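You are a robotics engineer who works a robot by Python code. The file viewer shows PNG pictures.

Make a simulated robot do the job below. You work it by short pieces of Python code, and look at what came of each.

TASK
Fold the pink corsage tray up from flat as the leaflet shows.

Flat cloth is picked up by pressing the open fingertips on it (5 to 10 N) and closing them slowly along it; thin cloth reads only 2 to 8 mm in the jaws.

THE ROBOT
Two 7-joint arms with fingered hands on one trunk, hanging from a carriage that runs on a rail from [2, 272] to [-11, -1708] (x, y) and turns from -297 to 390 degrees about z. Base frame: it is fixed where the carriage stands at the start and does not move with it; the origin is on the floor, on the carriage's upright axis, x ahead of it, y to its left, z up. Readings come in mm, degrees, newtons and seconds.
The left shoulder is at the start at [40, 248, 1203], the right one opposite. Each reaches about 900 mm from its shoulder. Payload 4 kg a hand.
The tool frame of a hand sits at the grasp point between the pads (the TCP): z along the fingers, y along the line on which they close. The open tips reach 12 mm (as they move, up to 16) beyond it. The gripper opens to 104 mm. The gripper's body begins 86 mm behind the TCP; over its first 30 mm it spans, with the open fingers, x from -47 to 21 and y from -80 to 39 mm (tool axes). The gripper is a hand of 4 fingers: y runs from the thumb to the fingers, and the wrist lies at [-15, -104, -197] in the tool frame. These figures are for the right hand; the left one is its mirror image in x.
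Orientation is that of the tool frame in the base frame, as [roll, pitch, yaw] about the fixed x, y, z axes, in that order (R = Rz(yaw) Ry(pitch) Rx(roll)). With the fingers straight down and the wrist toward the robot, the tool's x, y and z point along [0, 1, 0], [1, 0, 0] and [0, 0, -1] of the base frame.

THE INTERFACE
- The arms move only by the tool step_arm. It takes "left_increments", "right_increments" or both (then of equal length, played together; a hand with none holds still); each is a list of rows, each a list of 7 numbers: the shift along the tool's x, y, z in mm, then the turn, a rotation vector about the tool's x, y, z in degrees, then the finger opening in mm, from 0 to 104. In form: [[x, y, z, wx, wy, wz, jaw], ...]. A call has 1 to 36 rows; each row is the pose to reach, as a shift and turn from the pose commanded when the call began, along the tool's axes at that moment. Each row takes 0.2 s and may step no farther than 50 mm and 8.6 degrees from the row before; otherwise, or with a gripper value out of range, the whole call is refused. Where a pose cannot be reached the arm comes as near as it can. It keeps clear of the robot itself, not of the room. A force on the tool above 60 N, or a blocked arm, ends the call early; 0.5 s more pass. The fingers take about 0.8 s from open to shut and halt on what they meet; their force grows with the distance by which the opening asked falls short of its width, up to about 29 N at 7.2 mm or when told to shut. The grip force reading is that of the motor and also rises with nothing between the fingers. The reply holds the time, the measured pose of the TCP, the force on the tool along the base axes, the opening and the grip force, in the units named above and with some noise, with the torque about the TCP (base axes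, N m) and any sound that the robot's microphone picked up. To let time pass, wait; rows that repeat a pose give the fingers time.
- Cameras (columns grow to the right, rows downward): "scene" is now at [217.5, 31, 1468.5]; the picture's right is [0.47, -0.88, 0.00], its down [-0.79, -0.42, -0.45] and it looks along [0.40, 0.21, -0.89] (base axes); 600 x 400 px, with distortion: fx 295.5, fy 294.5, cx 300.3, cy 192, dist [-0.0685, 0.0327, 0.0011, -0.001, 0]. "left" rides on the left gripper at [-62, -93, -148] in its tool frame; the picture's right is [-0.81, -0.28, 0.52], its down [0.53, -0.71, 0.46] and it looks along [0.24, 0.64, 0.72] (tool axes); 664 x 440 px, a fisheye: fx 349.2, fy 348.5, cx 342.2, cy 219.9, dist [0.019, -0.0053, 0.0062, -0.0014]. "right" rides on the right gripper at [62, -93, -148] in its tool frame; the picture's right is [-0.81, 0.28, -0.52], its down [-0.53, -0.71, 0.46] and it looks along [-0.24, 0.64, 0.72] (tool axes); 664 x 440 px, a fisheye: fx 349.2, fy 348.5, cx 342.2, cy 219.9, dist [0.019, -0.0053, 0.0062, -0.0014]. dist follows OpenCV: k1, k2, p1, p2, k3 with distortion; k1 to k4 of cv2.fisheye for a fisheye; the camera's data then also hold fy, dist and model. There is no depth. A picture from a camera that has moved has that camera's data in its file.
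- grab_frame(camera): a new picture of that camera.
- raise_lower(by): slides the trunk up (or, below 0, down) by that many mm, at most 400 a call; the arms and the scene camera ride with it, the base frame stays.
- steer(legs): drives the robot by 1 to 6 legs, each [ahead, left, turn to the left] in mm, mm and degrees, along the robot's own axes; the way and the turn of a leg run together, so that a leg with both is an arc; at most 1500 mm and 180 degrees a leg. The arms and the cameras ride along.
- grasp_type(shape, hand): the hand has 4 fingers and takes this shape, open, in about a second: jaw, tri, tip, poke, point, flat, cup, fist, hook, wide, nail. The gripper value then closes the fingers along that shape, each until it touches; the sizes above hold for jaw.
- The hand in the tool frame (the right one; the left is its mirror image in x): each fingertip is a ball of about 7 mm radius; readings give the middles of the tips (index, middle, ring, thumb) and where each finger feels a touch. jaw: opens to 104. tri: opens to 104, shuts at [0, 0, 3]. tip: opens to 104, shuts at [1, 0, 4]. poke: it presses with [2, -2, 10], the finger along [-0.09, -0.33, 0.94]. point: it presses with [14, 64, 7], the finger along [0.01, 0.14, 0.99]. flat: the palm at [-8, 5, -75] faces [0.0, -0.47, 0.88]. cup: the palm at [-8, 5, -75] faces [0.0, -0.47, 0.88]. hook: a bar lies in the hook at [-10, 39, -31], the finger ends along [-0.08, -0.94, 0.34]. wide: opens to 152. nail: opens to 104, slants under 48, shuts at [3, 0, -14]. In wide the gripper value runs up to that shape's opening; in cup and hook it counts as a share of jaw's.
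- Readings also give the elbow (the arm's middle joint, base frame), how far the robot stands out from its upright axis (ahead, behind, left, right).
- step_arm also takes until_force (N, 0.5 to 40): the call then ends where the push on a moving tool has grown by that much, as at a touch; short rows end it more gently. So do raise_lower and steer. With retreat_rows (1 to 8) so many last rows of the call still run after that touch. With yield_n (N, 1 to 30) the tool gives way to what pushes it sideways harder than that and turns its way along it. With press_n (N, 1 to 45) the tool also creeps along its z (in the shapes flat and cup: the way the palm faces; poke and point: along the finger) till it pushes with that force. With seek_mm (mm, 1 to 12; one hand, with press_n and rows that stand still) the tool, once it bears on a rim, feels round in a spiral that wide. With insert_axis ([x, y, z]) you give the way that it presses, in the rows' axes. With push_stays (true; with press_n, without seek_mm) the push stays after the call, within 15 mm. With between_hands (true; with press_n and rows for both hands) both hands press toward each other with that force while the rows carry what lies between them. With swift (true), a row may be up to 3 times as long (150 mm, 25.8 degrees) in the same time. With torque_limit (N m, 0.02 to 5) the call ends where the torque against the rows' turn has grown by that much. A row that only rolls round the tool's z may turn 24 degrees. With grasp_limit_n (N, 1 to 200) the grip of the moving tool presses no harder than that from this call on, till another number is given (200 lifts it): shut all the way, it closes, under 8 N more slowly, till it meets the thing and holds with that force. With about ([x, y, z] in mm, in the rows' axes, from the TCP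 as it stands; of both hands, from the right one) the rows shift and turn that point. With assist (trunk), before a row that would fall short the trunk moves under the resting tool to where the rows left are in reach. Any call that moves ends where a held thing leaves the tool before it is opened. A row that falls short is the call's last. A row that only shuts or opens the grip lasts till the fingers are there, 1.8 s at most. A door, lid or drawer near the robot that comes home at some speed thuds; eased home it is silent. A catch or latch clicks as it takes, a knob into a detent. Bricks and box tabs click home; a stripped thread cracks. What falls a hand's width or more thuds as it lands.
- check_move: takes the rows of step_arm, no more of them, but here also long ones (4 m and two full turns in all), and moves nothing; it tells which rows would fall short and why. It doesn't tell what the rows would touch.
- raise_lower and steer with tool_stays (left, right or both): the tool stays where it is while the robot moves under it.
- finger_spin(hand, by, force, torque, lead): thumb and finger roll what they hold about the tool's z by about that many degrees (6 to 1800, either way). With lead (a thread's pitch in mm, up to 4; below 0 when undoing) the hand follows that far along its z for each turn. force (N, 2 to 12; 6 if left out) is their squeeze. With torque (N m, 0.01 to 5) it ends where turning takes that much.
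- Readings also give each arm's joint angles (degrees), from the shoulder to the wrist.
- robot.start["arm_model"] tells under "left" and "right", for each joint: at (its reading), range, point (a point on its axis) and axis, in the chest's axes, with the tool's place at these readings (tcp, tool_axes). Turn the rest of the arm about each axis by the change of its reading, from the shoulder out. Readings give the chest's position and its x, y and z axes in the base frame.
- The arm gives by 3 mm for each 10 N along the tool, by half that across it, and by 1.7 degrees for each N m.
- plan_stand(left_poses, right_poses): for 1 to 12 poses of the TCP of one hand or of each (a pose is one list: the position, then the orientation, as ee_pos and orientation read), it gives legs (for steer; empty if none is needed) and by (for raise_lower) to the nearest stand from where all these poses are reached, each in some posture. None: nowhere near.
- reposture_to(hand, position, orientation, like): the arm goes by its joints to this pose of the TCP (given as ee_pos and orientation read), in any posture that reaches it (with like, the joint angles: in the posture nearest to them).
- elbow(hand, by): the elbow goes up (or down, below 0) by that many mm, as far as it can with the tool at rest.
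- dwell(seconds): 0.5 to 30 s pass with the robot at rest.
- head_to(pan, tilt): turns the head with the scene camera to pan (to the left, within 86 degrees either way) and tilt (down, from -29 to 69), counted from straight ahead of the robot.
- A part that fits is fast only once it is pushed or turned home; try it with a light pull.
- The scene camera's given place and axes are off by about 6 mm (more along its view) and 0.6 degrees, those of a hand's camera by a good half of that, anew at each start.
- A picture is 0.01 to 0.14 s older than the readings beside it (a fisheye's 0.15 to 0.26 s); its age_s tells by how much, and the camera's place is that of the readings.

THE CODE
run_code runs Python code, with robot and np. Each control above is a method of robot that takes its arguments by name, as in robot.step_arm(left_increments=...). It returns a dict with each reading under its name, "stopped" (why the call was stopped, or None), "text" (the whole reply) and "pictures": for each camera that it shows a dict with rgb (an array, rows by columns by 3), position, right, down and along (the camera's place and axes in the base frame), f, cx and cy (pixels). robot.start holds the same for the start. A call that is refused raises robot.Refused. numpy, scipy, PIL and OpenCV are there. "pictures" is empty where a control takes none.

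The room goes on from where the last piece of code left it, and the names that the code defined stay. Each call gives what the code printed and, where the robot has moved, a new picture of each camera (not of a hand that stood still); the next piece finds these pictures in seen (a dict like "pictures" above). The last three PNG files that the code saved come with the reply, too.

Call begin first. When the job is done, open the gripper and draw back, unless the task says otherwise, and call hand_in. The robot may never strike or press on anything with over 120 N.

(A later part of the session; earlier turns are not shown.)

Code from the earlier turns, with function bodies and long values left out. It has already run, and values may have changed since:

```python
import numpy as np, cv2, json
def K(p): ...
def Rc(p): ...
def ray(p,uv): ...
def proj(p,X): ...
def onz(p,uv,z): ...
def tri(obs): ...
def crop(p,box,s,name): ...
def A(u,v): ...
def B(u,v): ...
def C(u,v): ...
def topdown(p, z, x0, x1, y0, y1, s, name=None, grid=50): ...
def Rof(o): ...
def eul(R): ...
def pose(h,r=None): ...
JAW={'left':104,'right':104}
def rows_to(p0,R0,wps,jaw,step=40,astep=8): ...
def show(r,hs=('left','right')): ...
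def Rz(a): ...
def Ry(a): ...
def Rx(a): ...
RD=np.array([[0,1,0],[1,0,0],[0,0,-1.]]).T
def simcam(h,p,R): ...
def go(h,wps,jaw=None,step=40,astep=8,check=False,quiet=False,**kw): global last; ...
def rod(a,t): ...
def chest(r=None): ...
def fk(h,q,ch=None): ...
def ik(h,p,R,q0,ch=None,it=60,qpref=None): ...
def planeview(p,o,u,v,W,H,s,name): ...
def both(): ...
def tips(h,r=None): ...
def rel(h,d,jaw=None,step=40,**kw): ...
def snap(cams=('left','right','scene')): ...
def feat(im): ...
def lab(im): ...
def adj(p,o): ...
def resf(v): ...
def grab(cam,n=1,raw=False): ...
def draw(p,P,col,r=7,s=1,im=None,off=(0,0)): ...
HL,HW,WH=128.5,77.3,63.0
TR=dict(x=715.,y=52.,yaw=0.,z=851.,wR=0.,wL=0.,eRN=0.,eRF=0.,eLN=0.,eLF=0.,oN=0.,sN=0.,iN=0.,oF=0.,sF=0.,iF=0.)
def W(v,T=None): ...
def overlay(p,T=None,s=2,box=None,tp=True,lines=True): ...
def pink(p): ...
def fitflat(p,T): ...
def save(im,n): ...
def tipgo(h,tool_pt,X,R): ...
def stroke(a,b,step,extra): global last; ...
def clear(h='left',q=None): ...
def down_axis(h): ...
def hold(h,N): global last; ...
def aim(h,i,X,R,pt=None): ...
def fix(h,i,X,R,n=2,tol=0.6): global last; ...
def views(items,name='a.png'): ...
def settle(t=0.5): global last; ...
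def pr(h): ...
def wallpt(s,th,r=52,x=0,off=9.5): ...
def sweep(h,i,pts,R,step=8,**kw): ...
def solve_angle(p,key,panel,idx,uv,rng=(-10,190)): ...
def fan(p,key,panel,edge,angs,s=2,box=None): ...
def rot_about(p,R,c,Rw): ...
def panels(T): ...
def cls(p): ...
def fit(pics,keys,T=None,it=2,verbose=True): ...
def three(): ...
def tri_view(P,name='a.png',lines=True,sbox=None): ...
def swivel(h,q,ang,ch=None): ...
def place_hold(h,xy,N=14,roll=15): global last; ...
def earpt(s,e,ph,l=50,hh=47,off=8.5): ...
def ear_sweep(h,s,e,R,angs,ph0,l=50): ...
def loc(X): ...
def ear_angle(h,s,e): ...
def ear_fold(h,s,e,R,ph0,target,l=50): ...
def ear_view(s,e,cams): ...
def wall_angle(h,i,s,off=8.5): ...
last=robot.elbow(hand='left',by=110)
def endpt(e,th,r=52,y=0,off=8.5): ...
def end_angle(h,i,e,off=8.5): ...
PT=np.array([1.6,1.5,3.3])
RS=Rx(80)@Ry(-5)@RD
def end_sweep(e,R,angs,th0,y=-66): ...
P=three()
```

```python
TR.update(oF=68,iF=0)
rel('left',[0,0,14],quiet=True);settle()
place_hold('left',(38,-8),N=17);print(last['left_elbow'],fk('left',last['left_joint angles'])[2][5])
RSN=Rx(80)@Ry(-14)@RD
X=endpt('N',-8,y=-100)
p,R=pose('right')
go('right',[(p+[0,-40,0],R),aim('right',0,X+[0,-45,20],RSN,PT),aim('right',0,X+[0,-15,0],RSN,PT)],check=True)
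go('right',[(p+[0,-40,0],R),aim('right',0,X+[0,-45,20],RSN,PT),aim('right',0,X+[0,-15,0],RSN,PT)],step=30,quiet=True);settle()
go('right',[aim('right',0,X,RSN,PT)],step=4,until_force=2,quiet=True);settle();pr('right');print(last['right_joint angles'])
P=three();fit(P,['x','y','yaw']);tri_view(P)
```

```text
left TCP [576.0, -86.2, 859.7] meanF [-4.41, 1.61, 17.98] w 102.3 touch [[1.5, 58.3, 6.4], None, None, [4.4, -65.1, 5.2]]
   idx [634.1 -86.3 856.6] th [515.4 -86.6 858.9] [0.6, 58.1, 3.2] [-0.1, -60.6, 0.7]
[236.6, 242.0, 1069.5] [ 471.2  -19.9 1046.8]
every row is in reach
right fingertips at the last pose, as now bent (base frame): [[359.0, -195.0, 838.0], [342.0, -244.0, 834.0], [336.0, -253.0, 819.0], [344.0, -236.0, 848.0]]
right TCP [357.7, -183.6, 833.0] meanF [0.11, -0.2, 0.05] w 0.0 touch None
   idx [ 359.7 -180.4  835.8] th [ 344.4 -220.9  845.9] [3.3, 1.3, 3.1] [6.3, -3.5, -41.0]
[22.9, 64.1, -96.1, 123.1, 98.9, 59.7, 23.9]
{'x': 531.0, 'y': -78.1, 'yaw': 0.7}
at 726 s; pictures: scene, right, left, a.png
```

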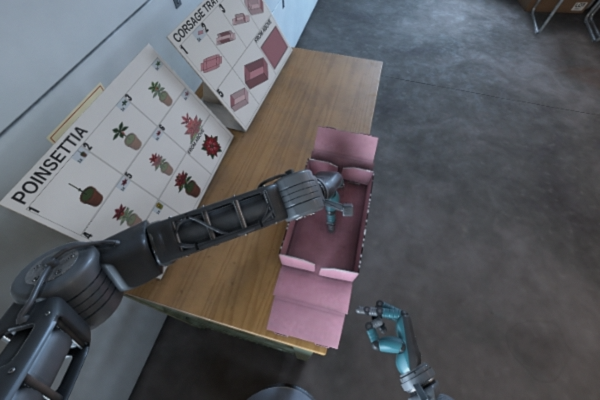

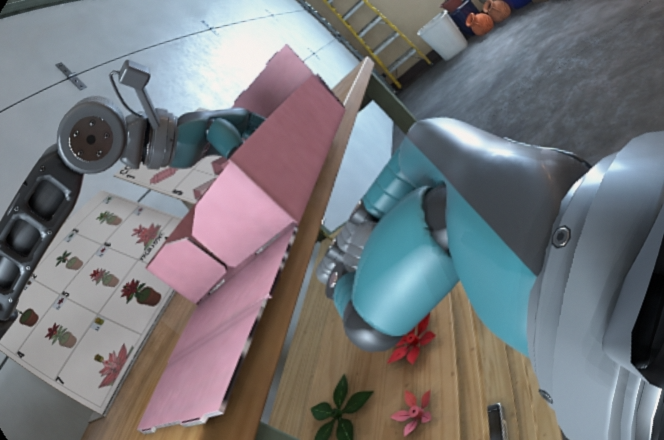

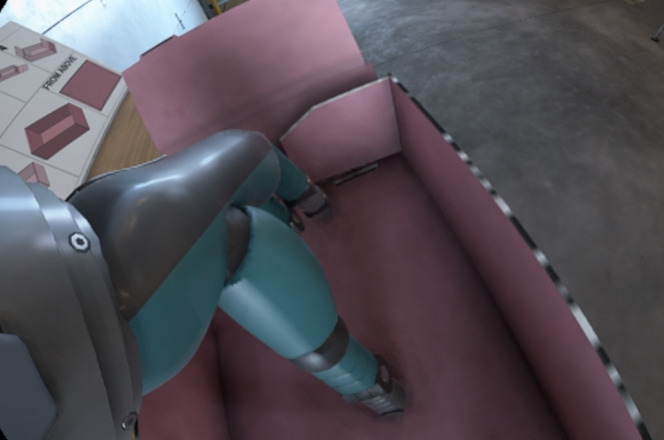

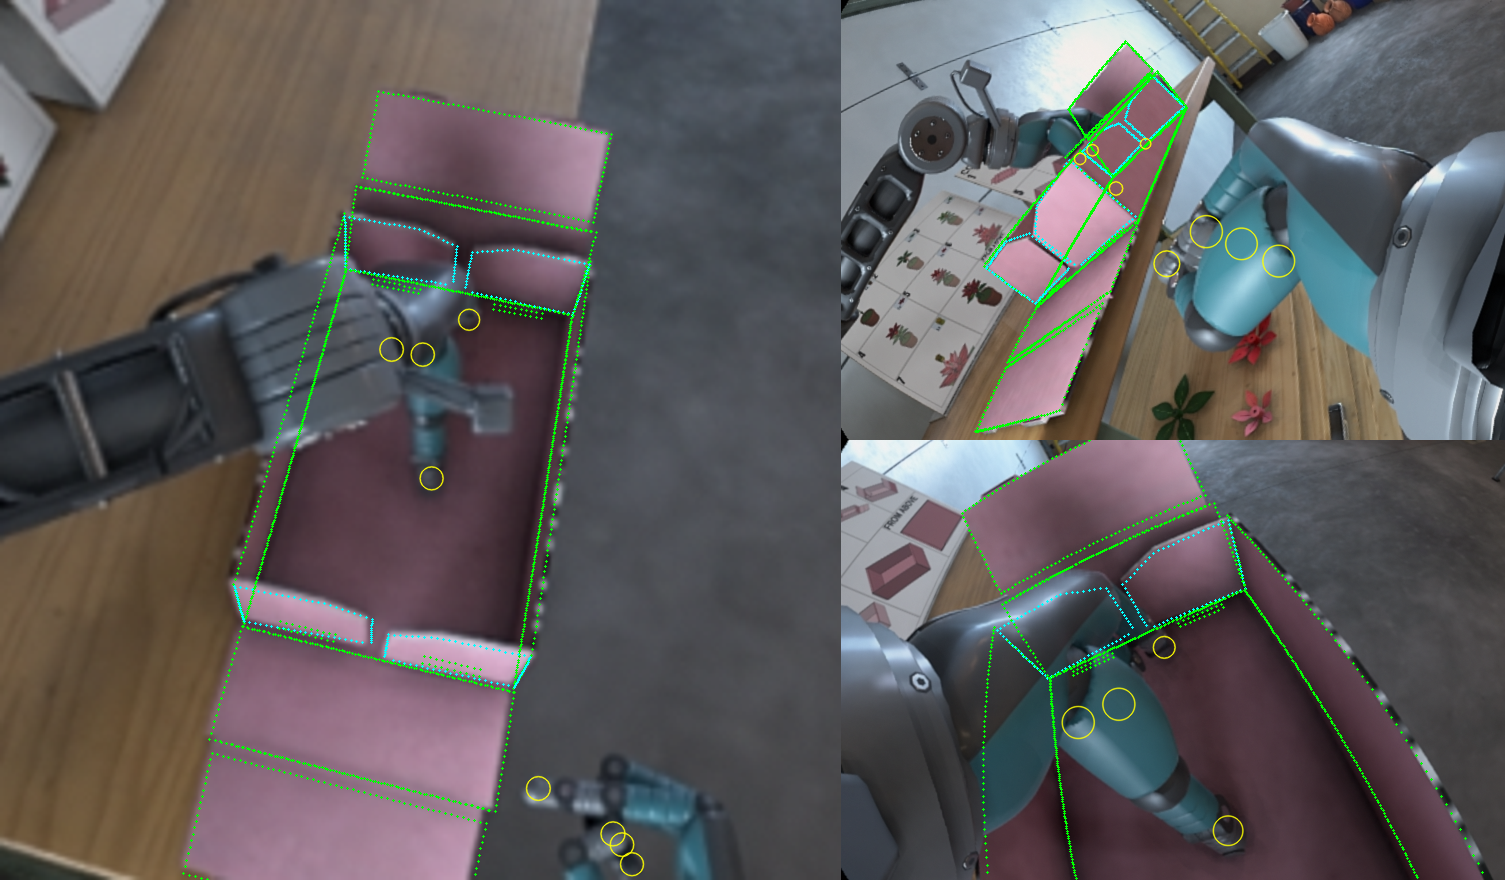

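```python
TR['x']=532
RSN=Rx(80)@Ry(-18)@RD
go('right',[aim('right',0,endpt('N',-8,y=-66),RSN,PT)],step=3,until_force=2,quiet=True);settle();print(last['stopped']);pr('right')
end_sweep('N',RSN,(15,40,60,75,85,92),-8)
P=three();TR['oN']=end_angle('right',0,'N');tri_view(P)
```

```text
None
right TCP [351.0, -148.2, 835.1] meanF [0.14, 0.48, 0.16] w 0.0 touch None
   idx [ 353.2 -145.1  837.9] th [ 335.2 -184.5  848.2] [3.3, 1.3, 3.1] [6.3, -3.5, -41.0]
15 14.1 [0.22, -0.75, -2.16] [-184.8  -66.6    5.3] [[8.9, 3.2, -5.2], None, None, None]
40 40.0 [-1.43, -1.89, -1.64] [-173.6  -67.4   26.7] [[8.3, 7.9, -5.3], None, None, None]
60 56.4 [-1.23, -0.31, -1.73] [-165.9  -65.8   41. ] [[6.3, 7.9, 1.7], None, None, None]
75 77.6 [-2.49, -0.81, 0.36] [-147.9  -66.4   48.6] [[5.8, 12.9, -4.5], None, None, None]
85 83.9 [-1.5, 0.14, -0.3] [-142.6  -64.    51.9] [[5.0, 9.2, 4.0], None, None, None]
92 90.6 [-1.97, 0.16, -0.66] [-136.4  -67.4   52.6] [[4.9, 8.1, 2.8], None, None, None]
at 742 s; pictures: scene, right, left, a.png
```

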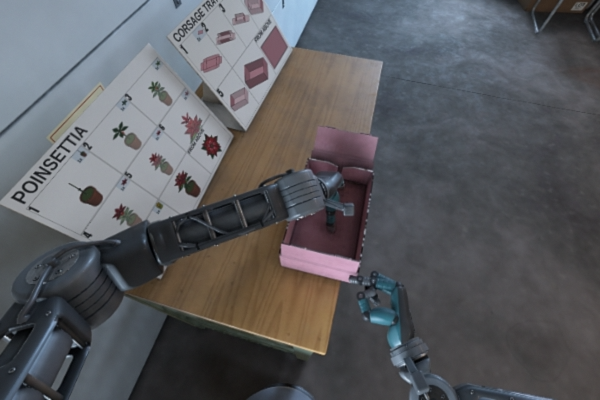

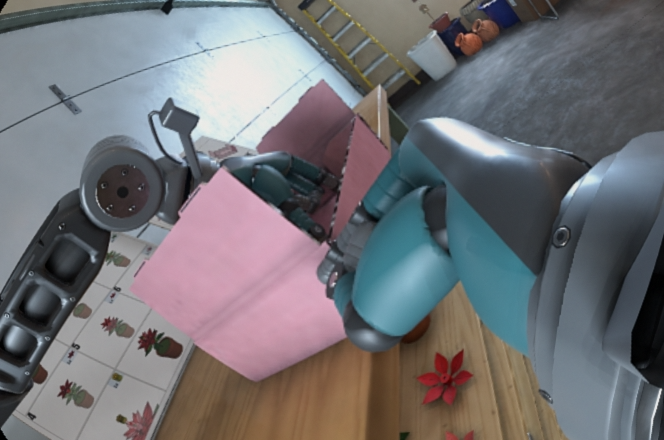

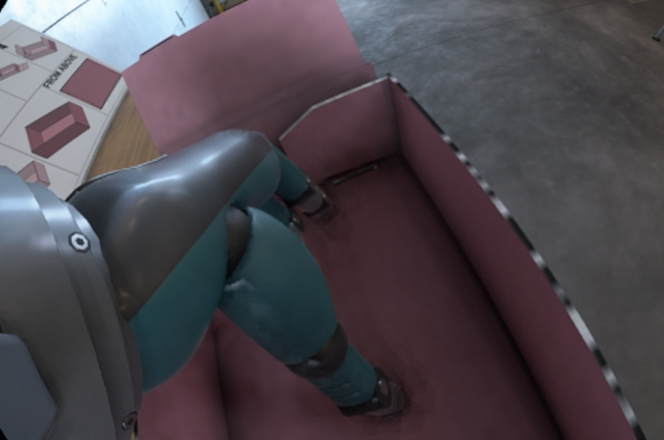

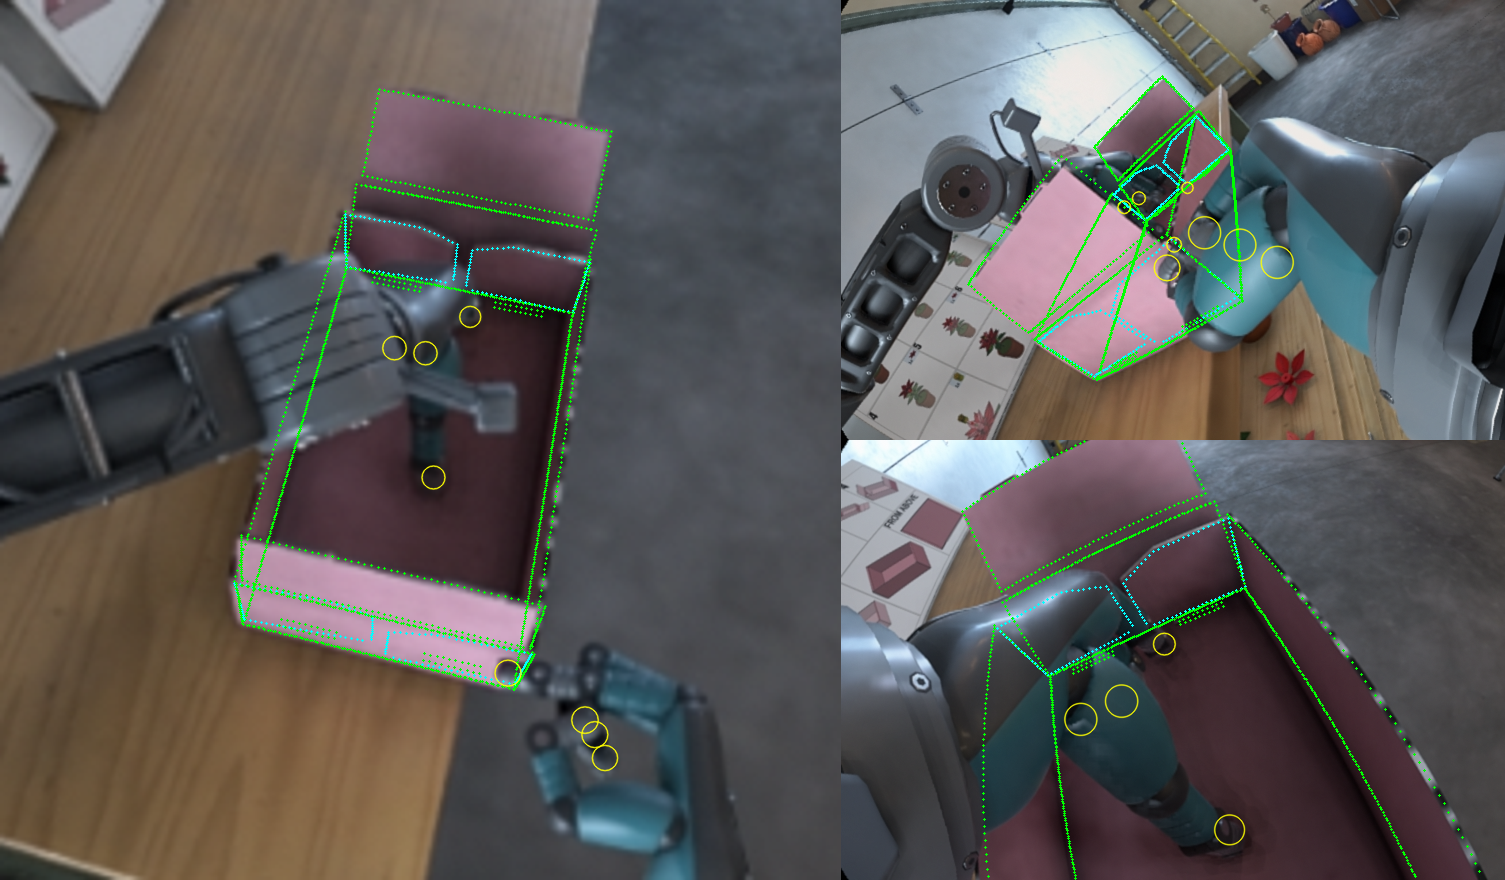

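```python
end_sweep('N',RSN,(96,),92);settle(2);print(last['right_mean force'])
end_sweep('N',RSN,(75,50),94)
rel('right',[0,-60,10],step=15,quiet=True);settle()
rel('left',[0,0,14],quiet=True);settle();rel('left',[-10,5,110],step=20,quiet=True)
go('left',[([480,170,1040],Rz(-20)@RD)],step=25,quiet=True);settle();print(clear())
go('right',[([480,-260,960],Rx(50)@RD),([520,-230,1040],Rx(15)@RD)],step=25,quiet=True)
last=robot.grasp_type(shape='tip',hand='right');JAW['right']=104;settle()
P=three();TR['oN']=68;fit(P,['x','y','yaw','oN','oF']);tri_view(P)
```

```text
96 91.7 [-5.77, -1.79, -0.29] [-135.5  -66.4   52.2] [[3.4, 9.6, -4.0], None, None, None]
[-6.14, -1.49, 0.11]
75 80.9 [-0.64, 0.04, 0.32] [-145.1  -65.7   49.9] [[6.1, 11.4, 4.5], None, None, None]
50 49.1 [-0.29, -0.19, -0.05] [-170.9  -65.3   36.1] None
142
{'x': 533.9, 'y': -77.1, 'yaw': 0.7, 'oN': 67.6, 'oF': 66.8}
at 771 s; pictures: scene, right, left, a.png
```

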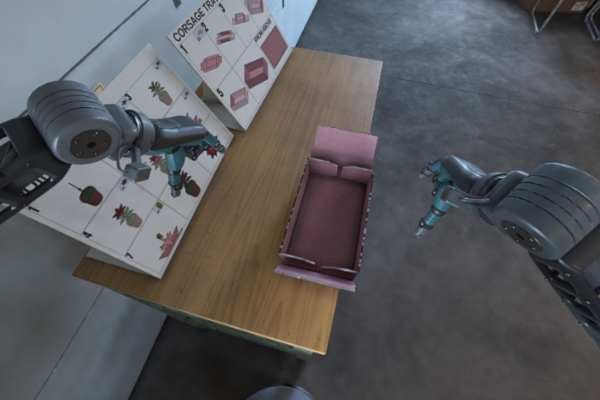

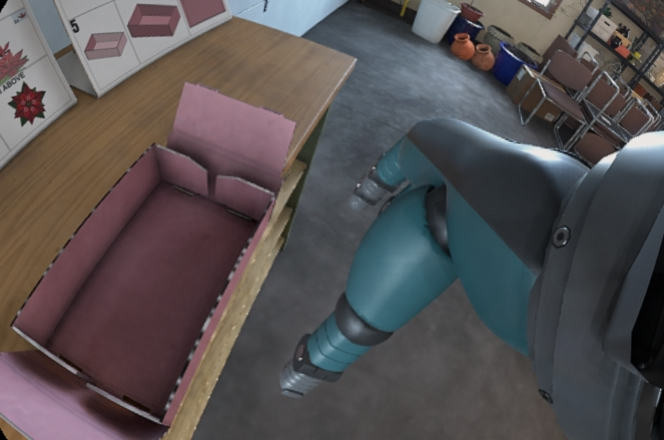

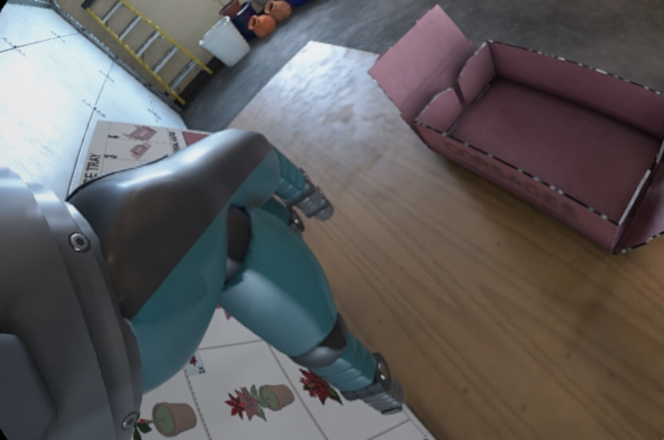

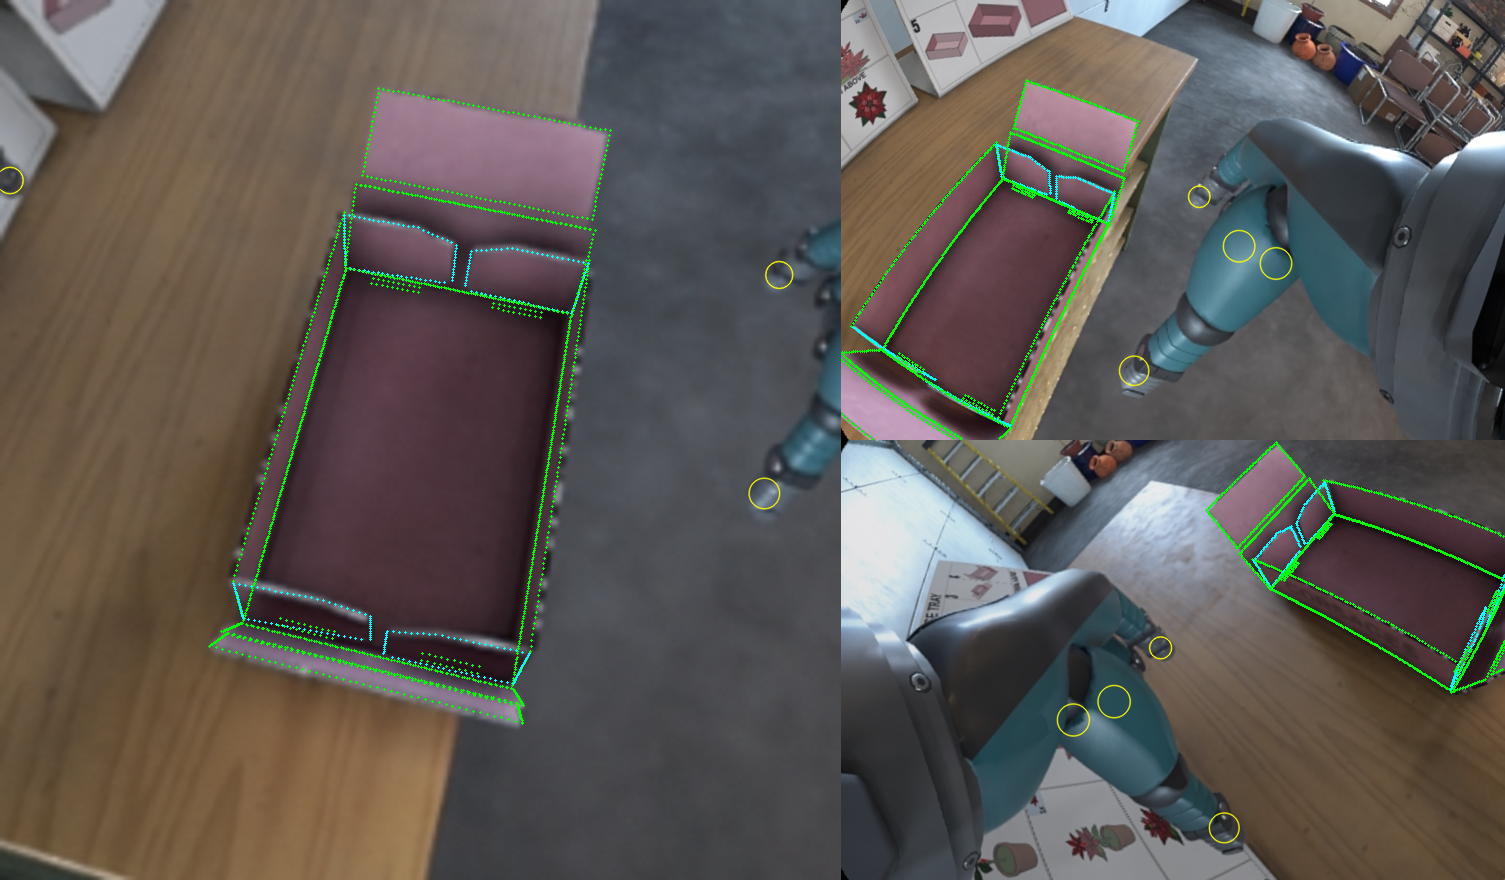

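```python
RR0=Rx(15)@Ry(-0.3)@RD
go('right',[(W([-35,40,170]),RR0)],step=25,quiet=True);settle()
go('right',[(W([-35,45,22]),RR0)],step=10,until_force=2.5,quiet=True);settle();print(last['stopped'],loc(tips('right')[3]))
go('right',[(W([-48,66,22]),RR0),(W([-55-54,68+55,22]),RR0)],step=4,until_force=3);settle();pr('right')
rel('right',[18,-22,3],step=8,quiet=True);rel('right',[10,0,140],step=20,quiet=True);settle()
P=three();TR.update(x=480,y=-22);fit(P,['x','y','yaw']);tri_view(P)
```

```text
None [-95.5  45.8  21. ]
right [425.3, 46.0, 872.2] [179.7, -14.8, 89.7] F [0.4, -0.3, 0.4] w 95.2 g 0.0 el [303.3, -356.3, 954.6]
  > right_touch: [-, -, -, [4.9, -67.1, 6.1]]
  > right joints allow a turn about the tool's z of: [30.0, -260.0]
right TCP [425.2, 46.1, 872.2] meanF [0.39, 0.11, -0.43] w 95.2 touch None
   idx [483.5  45.6 871.8] th [365.5  47.4 870.2] [-0.4, 58.3, 0.5] [0.5, -59.7, 2.0]
{'x': 478.3, 'y': -23.3, 'yaw': -0.8}
at 796 s; pictures: scene, right, a.png
```

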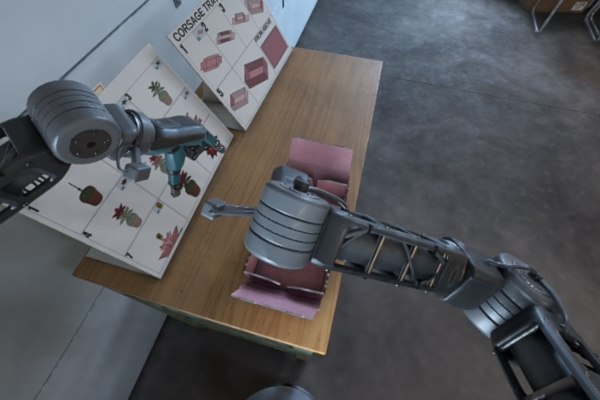

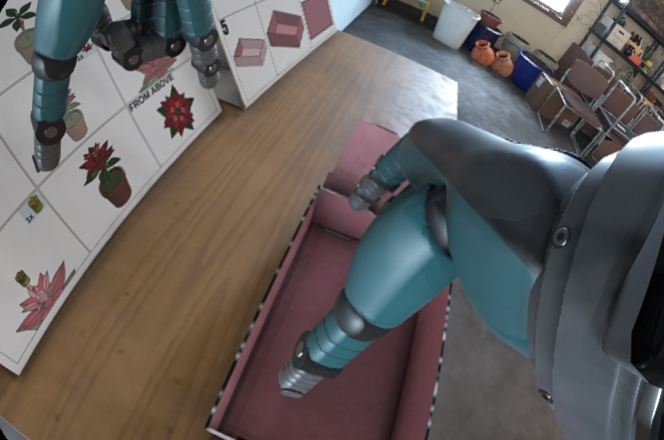

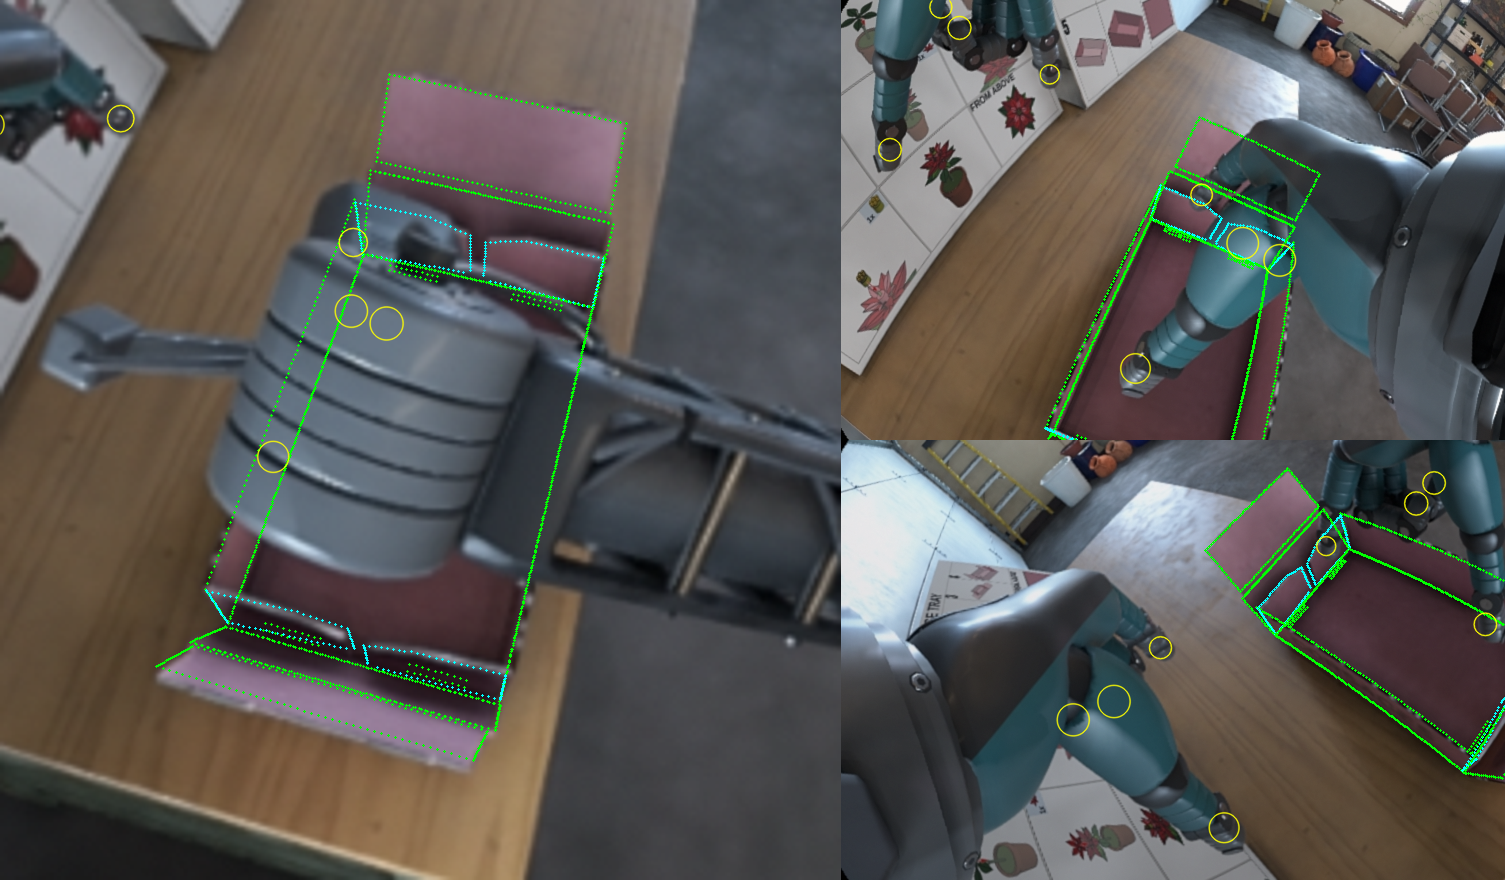

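```python
last=robot.elbow(hand='right',by=180);settle();print(last['right_elbow'])
go('right',[(W([200,0,175]),RD)],step=25,quiet=True)
last=robot.grasp_type(shape='jaw',hand='right');JAW['right']=104
go('right',[pose('right')],jaw=60,quiet=True);settle();print(last['right_fingertips'],last['right_joint angles'])
RH90=Rz(-90+TR['yaw'])@Ry(-0.3)@RD
go('left',[(W([-72,-2,170]),RH90)],jaw=76,step=25,astep=7,quiet=True);settle();print(clear(),last['left_joint angles'],last['left_elbow'])
P=three();fit(P,['x','y','yaw','oN','oF']);tri_view(P)
```

```text
[423.9, -384.3, 1225.4]
[[5.9, 36.3, 4.0], [-10.7, 36.5, 3.2], [-27.7, 38.3, -0.2], [0.0, -38.4, 3.5]] [95.9, 15.7, -96.2, 71.6, 61.0, -76.1, 75.5]
133 [72.8, 37.4, -69.2, 108.0, 102.8, -74.5, -38.7] [187.1, 334.8, 1136.0]
{'x': 479.9, 'y': -22.2, 'yaw': -1.6, 'oN': 64.9, 'oF': 66.3}
at 810 s; pictures: scene, right, left, a.png
```

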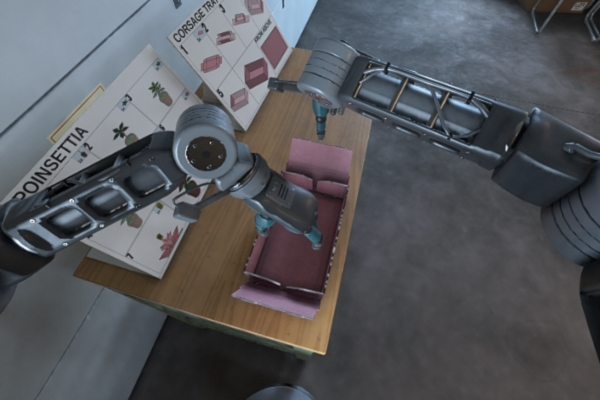

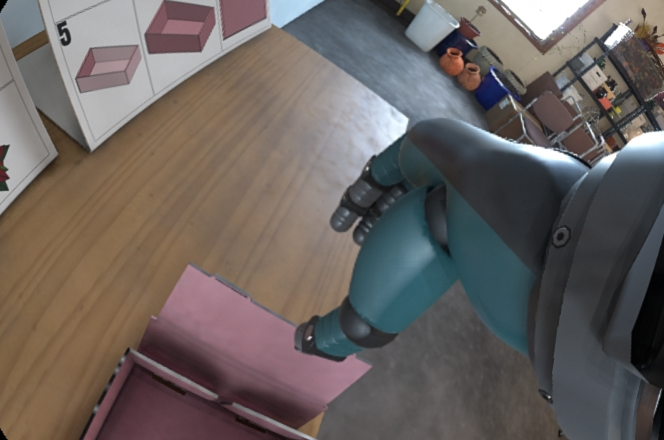

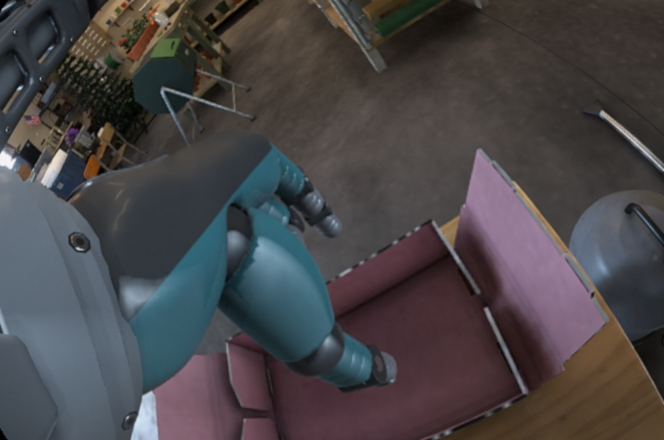

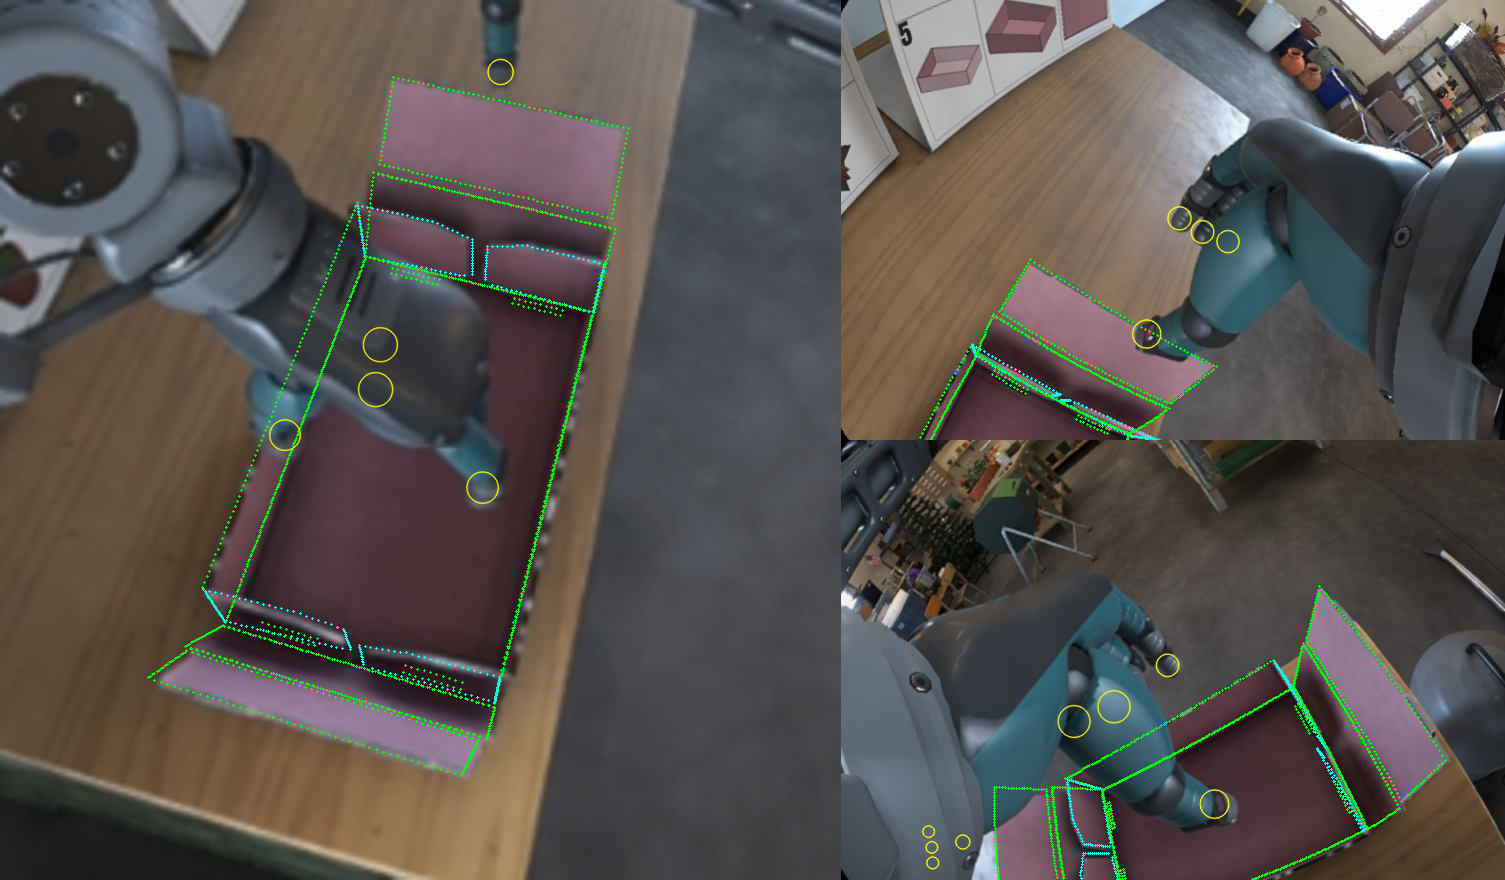

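```python
TR.update(x=479.5,y=-23.5,yaw=-1.2)
go('left',[(W([-72,-4,24]),RH90)],step=8,until_force=2.5,quiet=True);settle();print(last['stopped'],clear())
rel('left',[0,0,-22],step=1.5,until_force=3,quiet=True)
go('left',[pose('left')]*6,press_n=14,push_stays=True,quiet=True);settle();pr('left')
def EW(e,u,z,y=0):
    sx=-1 if e=='N' else 1;return W([sx*(HL-u),y,z])
def flap_uz(psi,r=45,off=9.5):
    a=np.radians(psi);return np.array([7*np.sin(a/2)+r*np.sin(a)-off*np.cos(a),64.5+7*np.cos(a/2)+r*np.cos(a)+off*np.sin(a)])
def roll_pose(e,uz,tilt,w,y=6):
    # pusher (thumb at the far end, fingers at the near end) at uz; tilt>0 puts the pusher above the backer
    if e=='F': R=Rz(TR['yaw'])@Ry(tilt)@RD;pt=np.array([0,-(w/2+8),3.2])
    else: R=Rz(TR['yaw'])@Ry(-tilt)@RD;pt=np.array([0,w/2+6.8,3.6])
    return (EW(e,uz[0],uz[1],y)-R@pt,R,w)
def uz(h,i,e):
    d=loc(tips(h)[i]);sx=-1 if e=='N' else 1;return np.array([HL-sx*d[0],d[2]])
def rep(h,e):
    print('  idx',uz(h,0,e),'mid',uz(h,1,e),'th',uz(h,3,e),'F',last[h+'_mean force'],'w',last[h+'_gripper_width'],'g',last[h+'_grip_force'],last.get(h+'_touch'))
def run(h,wps,e,**kw):
    go(h,wps,quiet=True,**kw);JAW[h]=wps[-1][2]
    if last['stopped']: print('STOP',last['stopped'])
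    for l in last['text'].split('\n'):
        if 'sound' in l or 'click' in l or 'hear' in l or 'short' in l: print('  >>',l)
    settle(0.6);rep(h,e)
    for l in last['text'].split('\n'):
        if 'sound' in l or 'click' in l or 'hear' in l: print('  >>',l)
wps=[roll_pose('F',(-88,160),0,60),roll_pose('F',(-88,112),0,60)]
go('right',wps+[roll_pose('F',flap_uz(p),t,60) for p,t in ((0,0),(45,8),(90,20),(135,0),(180,0))],check=True)
run('right',wps,'F',step=12)
P=three();tri_view(P)
```

```text
None 121
left TCP [405.8, -26.5, 863.3] meanF [-3.65, 0.65, 13.33] w 78.4 touch [[-2.1, 49.9, 11.5], None, None, [-4.1, -52.0, 10.5]]
   idx [406.  -71.1 858.8] th [405.1  19.2 859.5] [1.0, 44.6, 4.7] [-1.5, -45.7, 3.6]
every row is in reach
right fingertips at the last pose, as now bent (base frame): [[667.0, -16.0, 870.0], [666.0, -33.0, 870.0], [667.0, -50.0, 874.0], [592.0, -21.0, 871.0]]
  idx [-162.4  111.8] mid [-162.7  112.6] th [-87.7 112.3] F [0.12, 0.01, 0.03] w 61.2 g 0.1 None
at 825 s; pictures: scene, right, left, a.png
```

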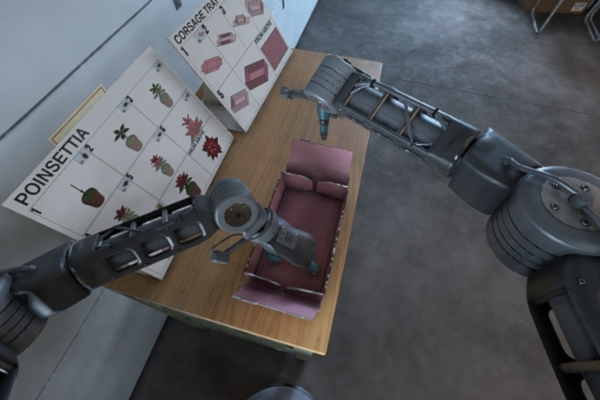

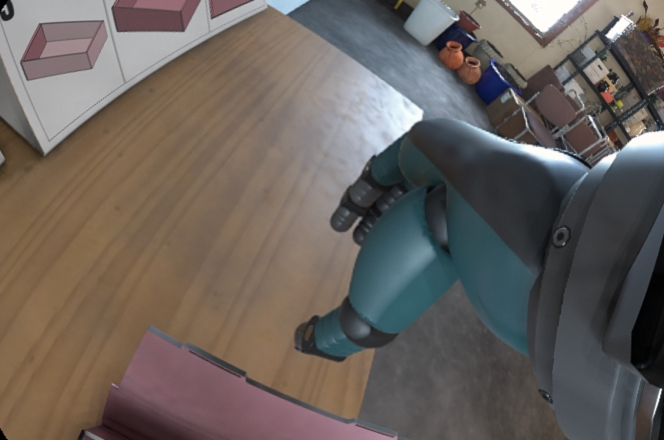

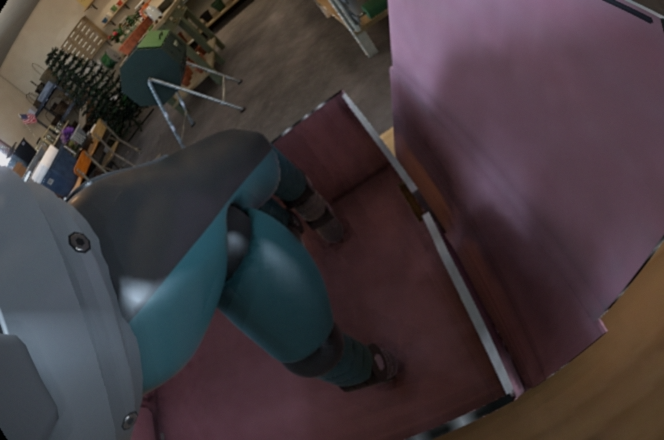

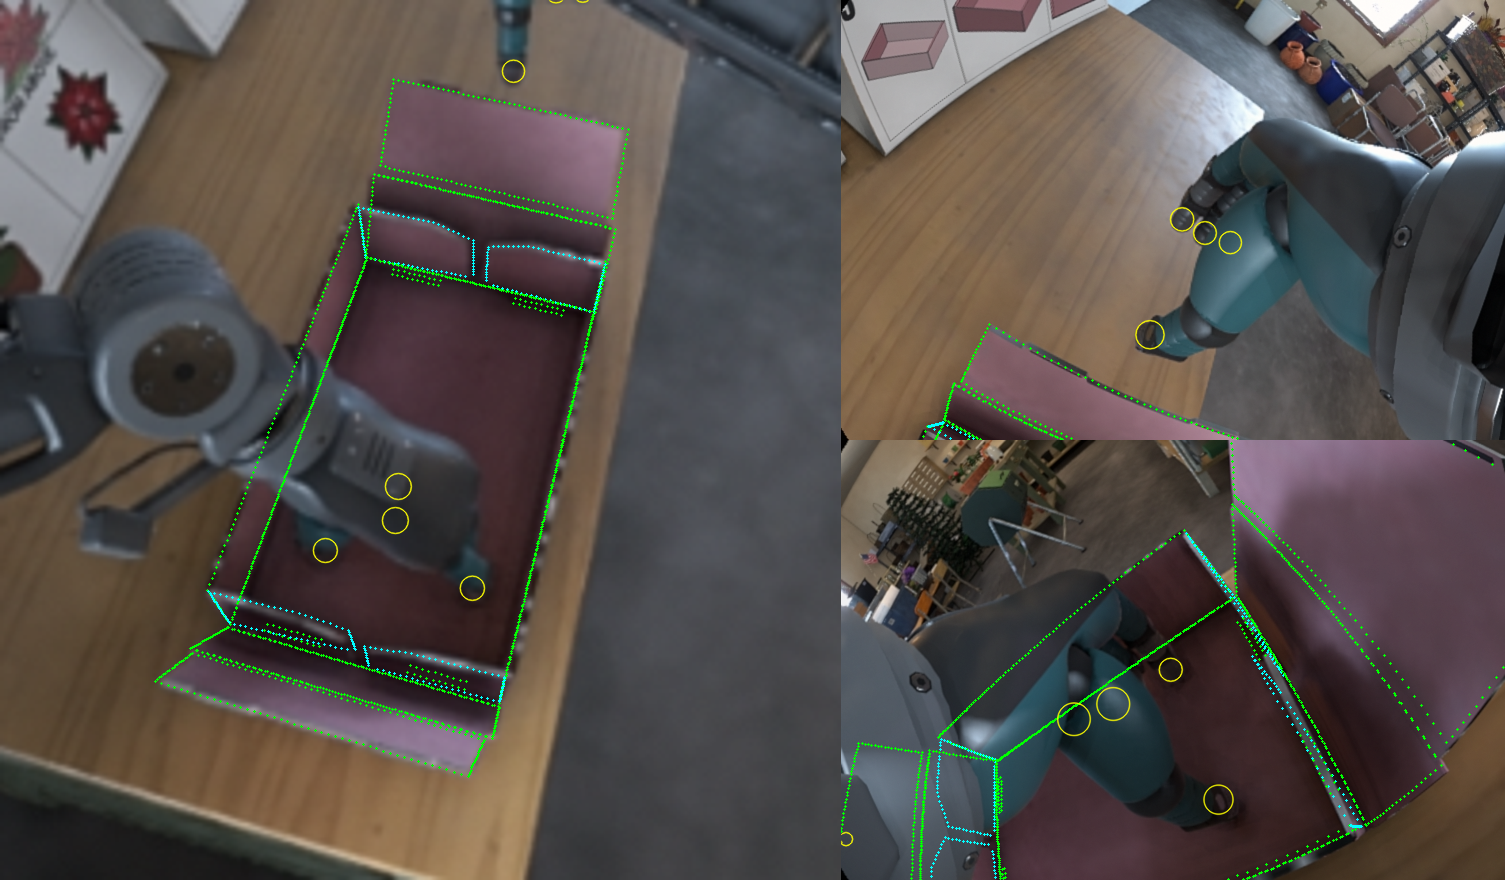

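```python
run('right',[roll_pose('F',(-45,114),0,60)],'F',step=6)
run('right',[roll_pose('F',flap_uz(0),0,60)],'F',step=5)
run('right',[roll_pose('F',flap_uz(p),p*0.15,60) for p in (10,20,30)],'F',step=5)
run('right',[roll_pose('F',flap_uz(p),p*0.2,64) for p in (40,50,60)],'F',step=5)
P=three();TR.update(oF=90,sF=30,iF=35);tri_view(P)
```

```text
idx [-118.   112.9] mid [-118.3  113.7] th [-43.3 113.4] F [0.59, 0.07, -0.17] w 61.6 g 0.0 None
  idx [-86.7 115.9] mid [-86.9 116.8] th [-12.  116.6] F [0.36, -0.45, 0.89] w 61.0 g 0.1 [None, None, None, [0.4, -50.0, -12.0]]
  idx [-55.8 107.6] mid [-56.  108.3] th [ 18.4 114.3] F [2.83, -0.26, 0.35] w 60.2 g 0.0 [None, None, None, [3.5, -42.7, 11.2]]
  idx [-41.6  84.9] mid [-41.   84.9] th [ 37.2 103.1] F [1.68, 0.45, 1.43] w 64.3 g 0.0 [None, None, None, [4.7, -46.3, 11.7]]
at 834 s; pictures: scene, right, a.png
```

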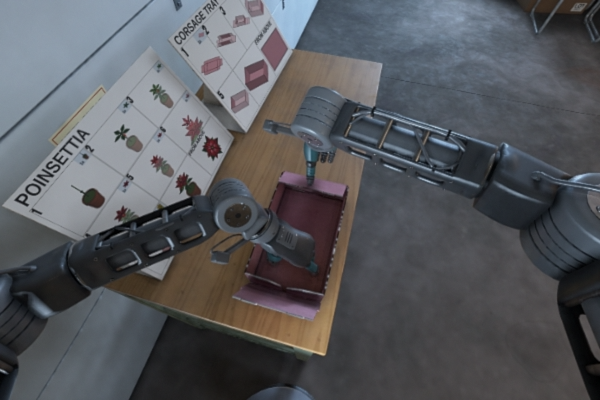

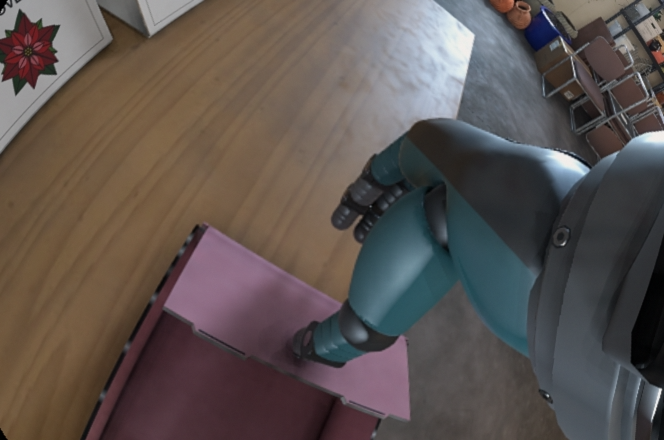

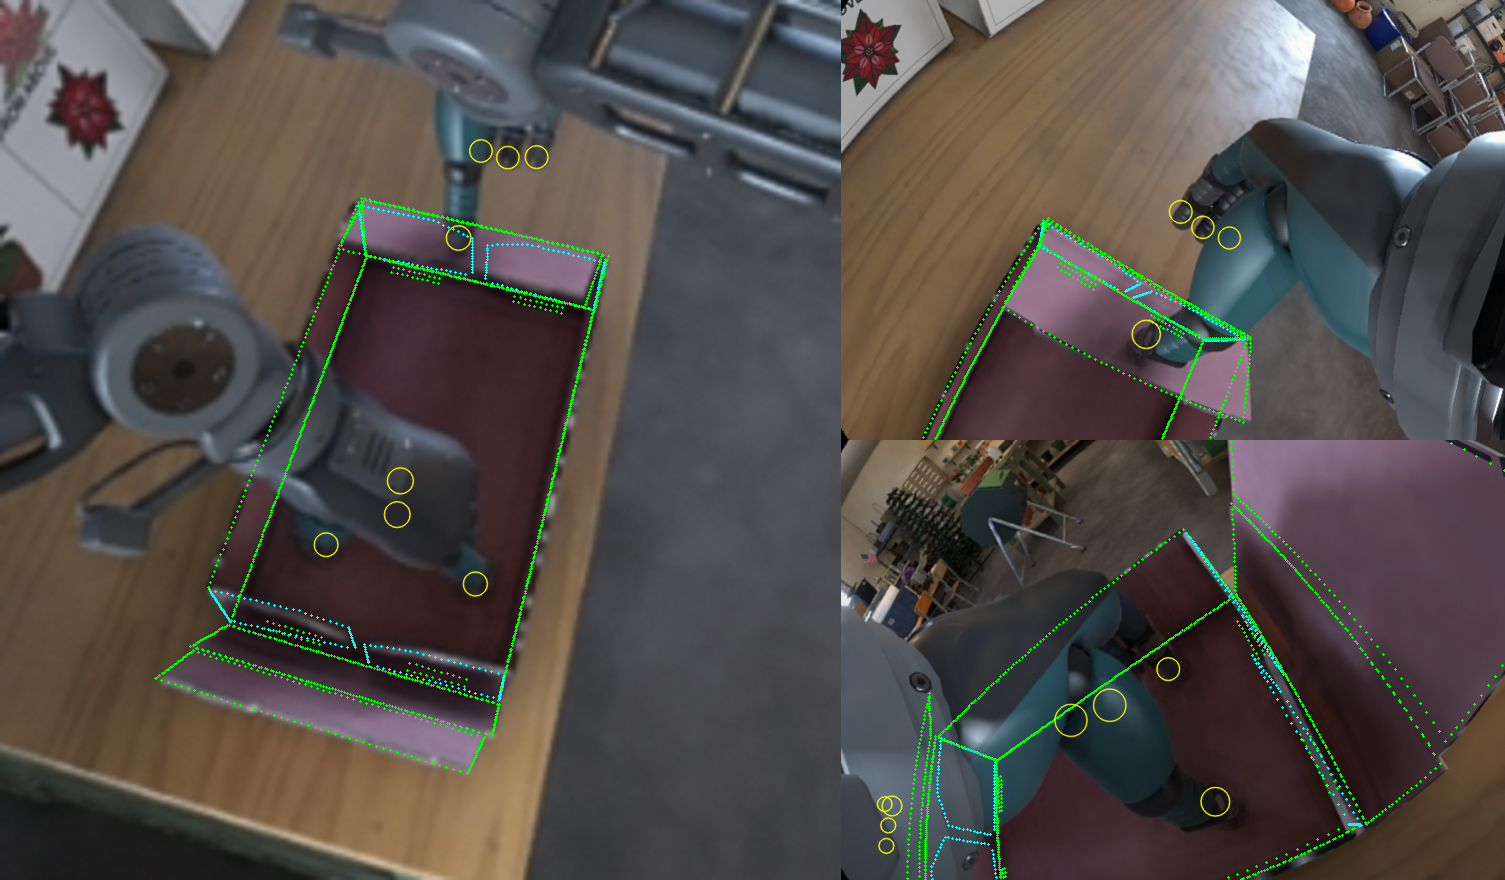

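```python
run('right',[roll_pose('F',flap_uz(p),t,62) for p,t in ((70,15),(80,18),(90,21))],'F',step=4)
run('right',[roll_pose('F',flap_uz(92),21,w) for w in (58,54,50)],'F',step=4)
P=three();TR.update(oF=90,sF=45,iF=50);tri_view(P)
```

```text
idx [-20.   49.5] mid [-19.   49.9] th [53.2 78.6] F [-0.53, -0.19, 2.01] w 62.7 g 0.0 [None, None, None, [0.2, -40.9, 9.5]]
  idx [-7.7 54.1] mid [-7.8 55.5] th [41.9 75.3] F [-0.19, -0.05, 1.35] w 43.4 g 2.8 [[6.4, 22.1, 5.9], [-10.6, 21.9, 7.1], None, [0.8, -27.5, 11.4]]
at 840 s; pictures: scene, right, a.png
```

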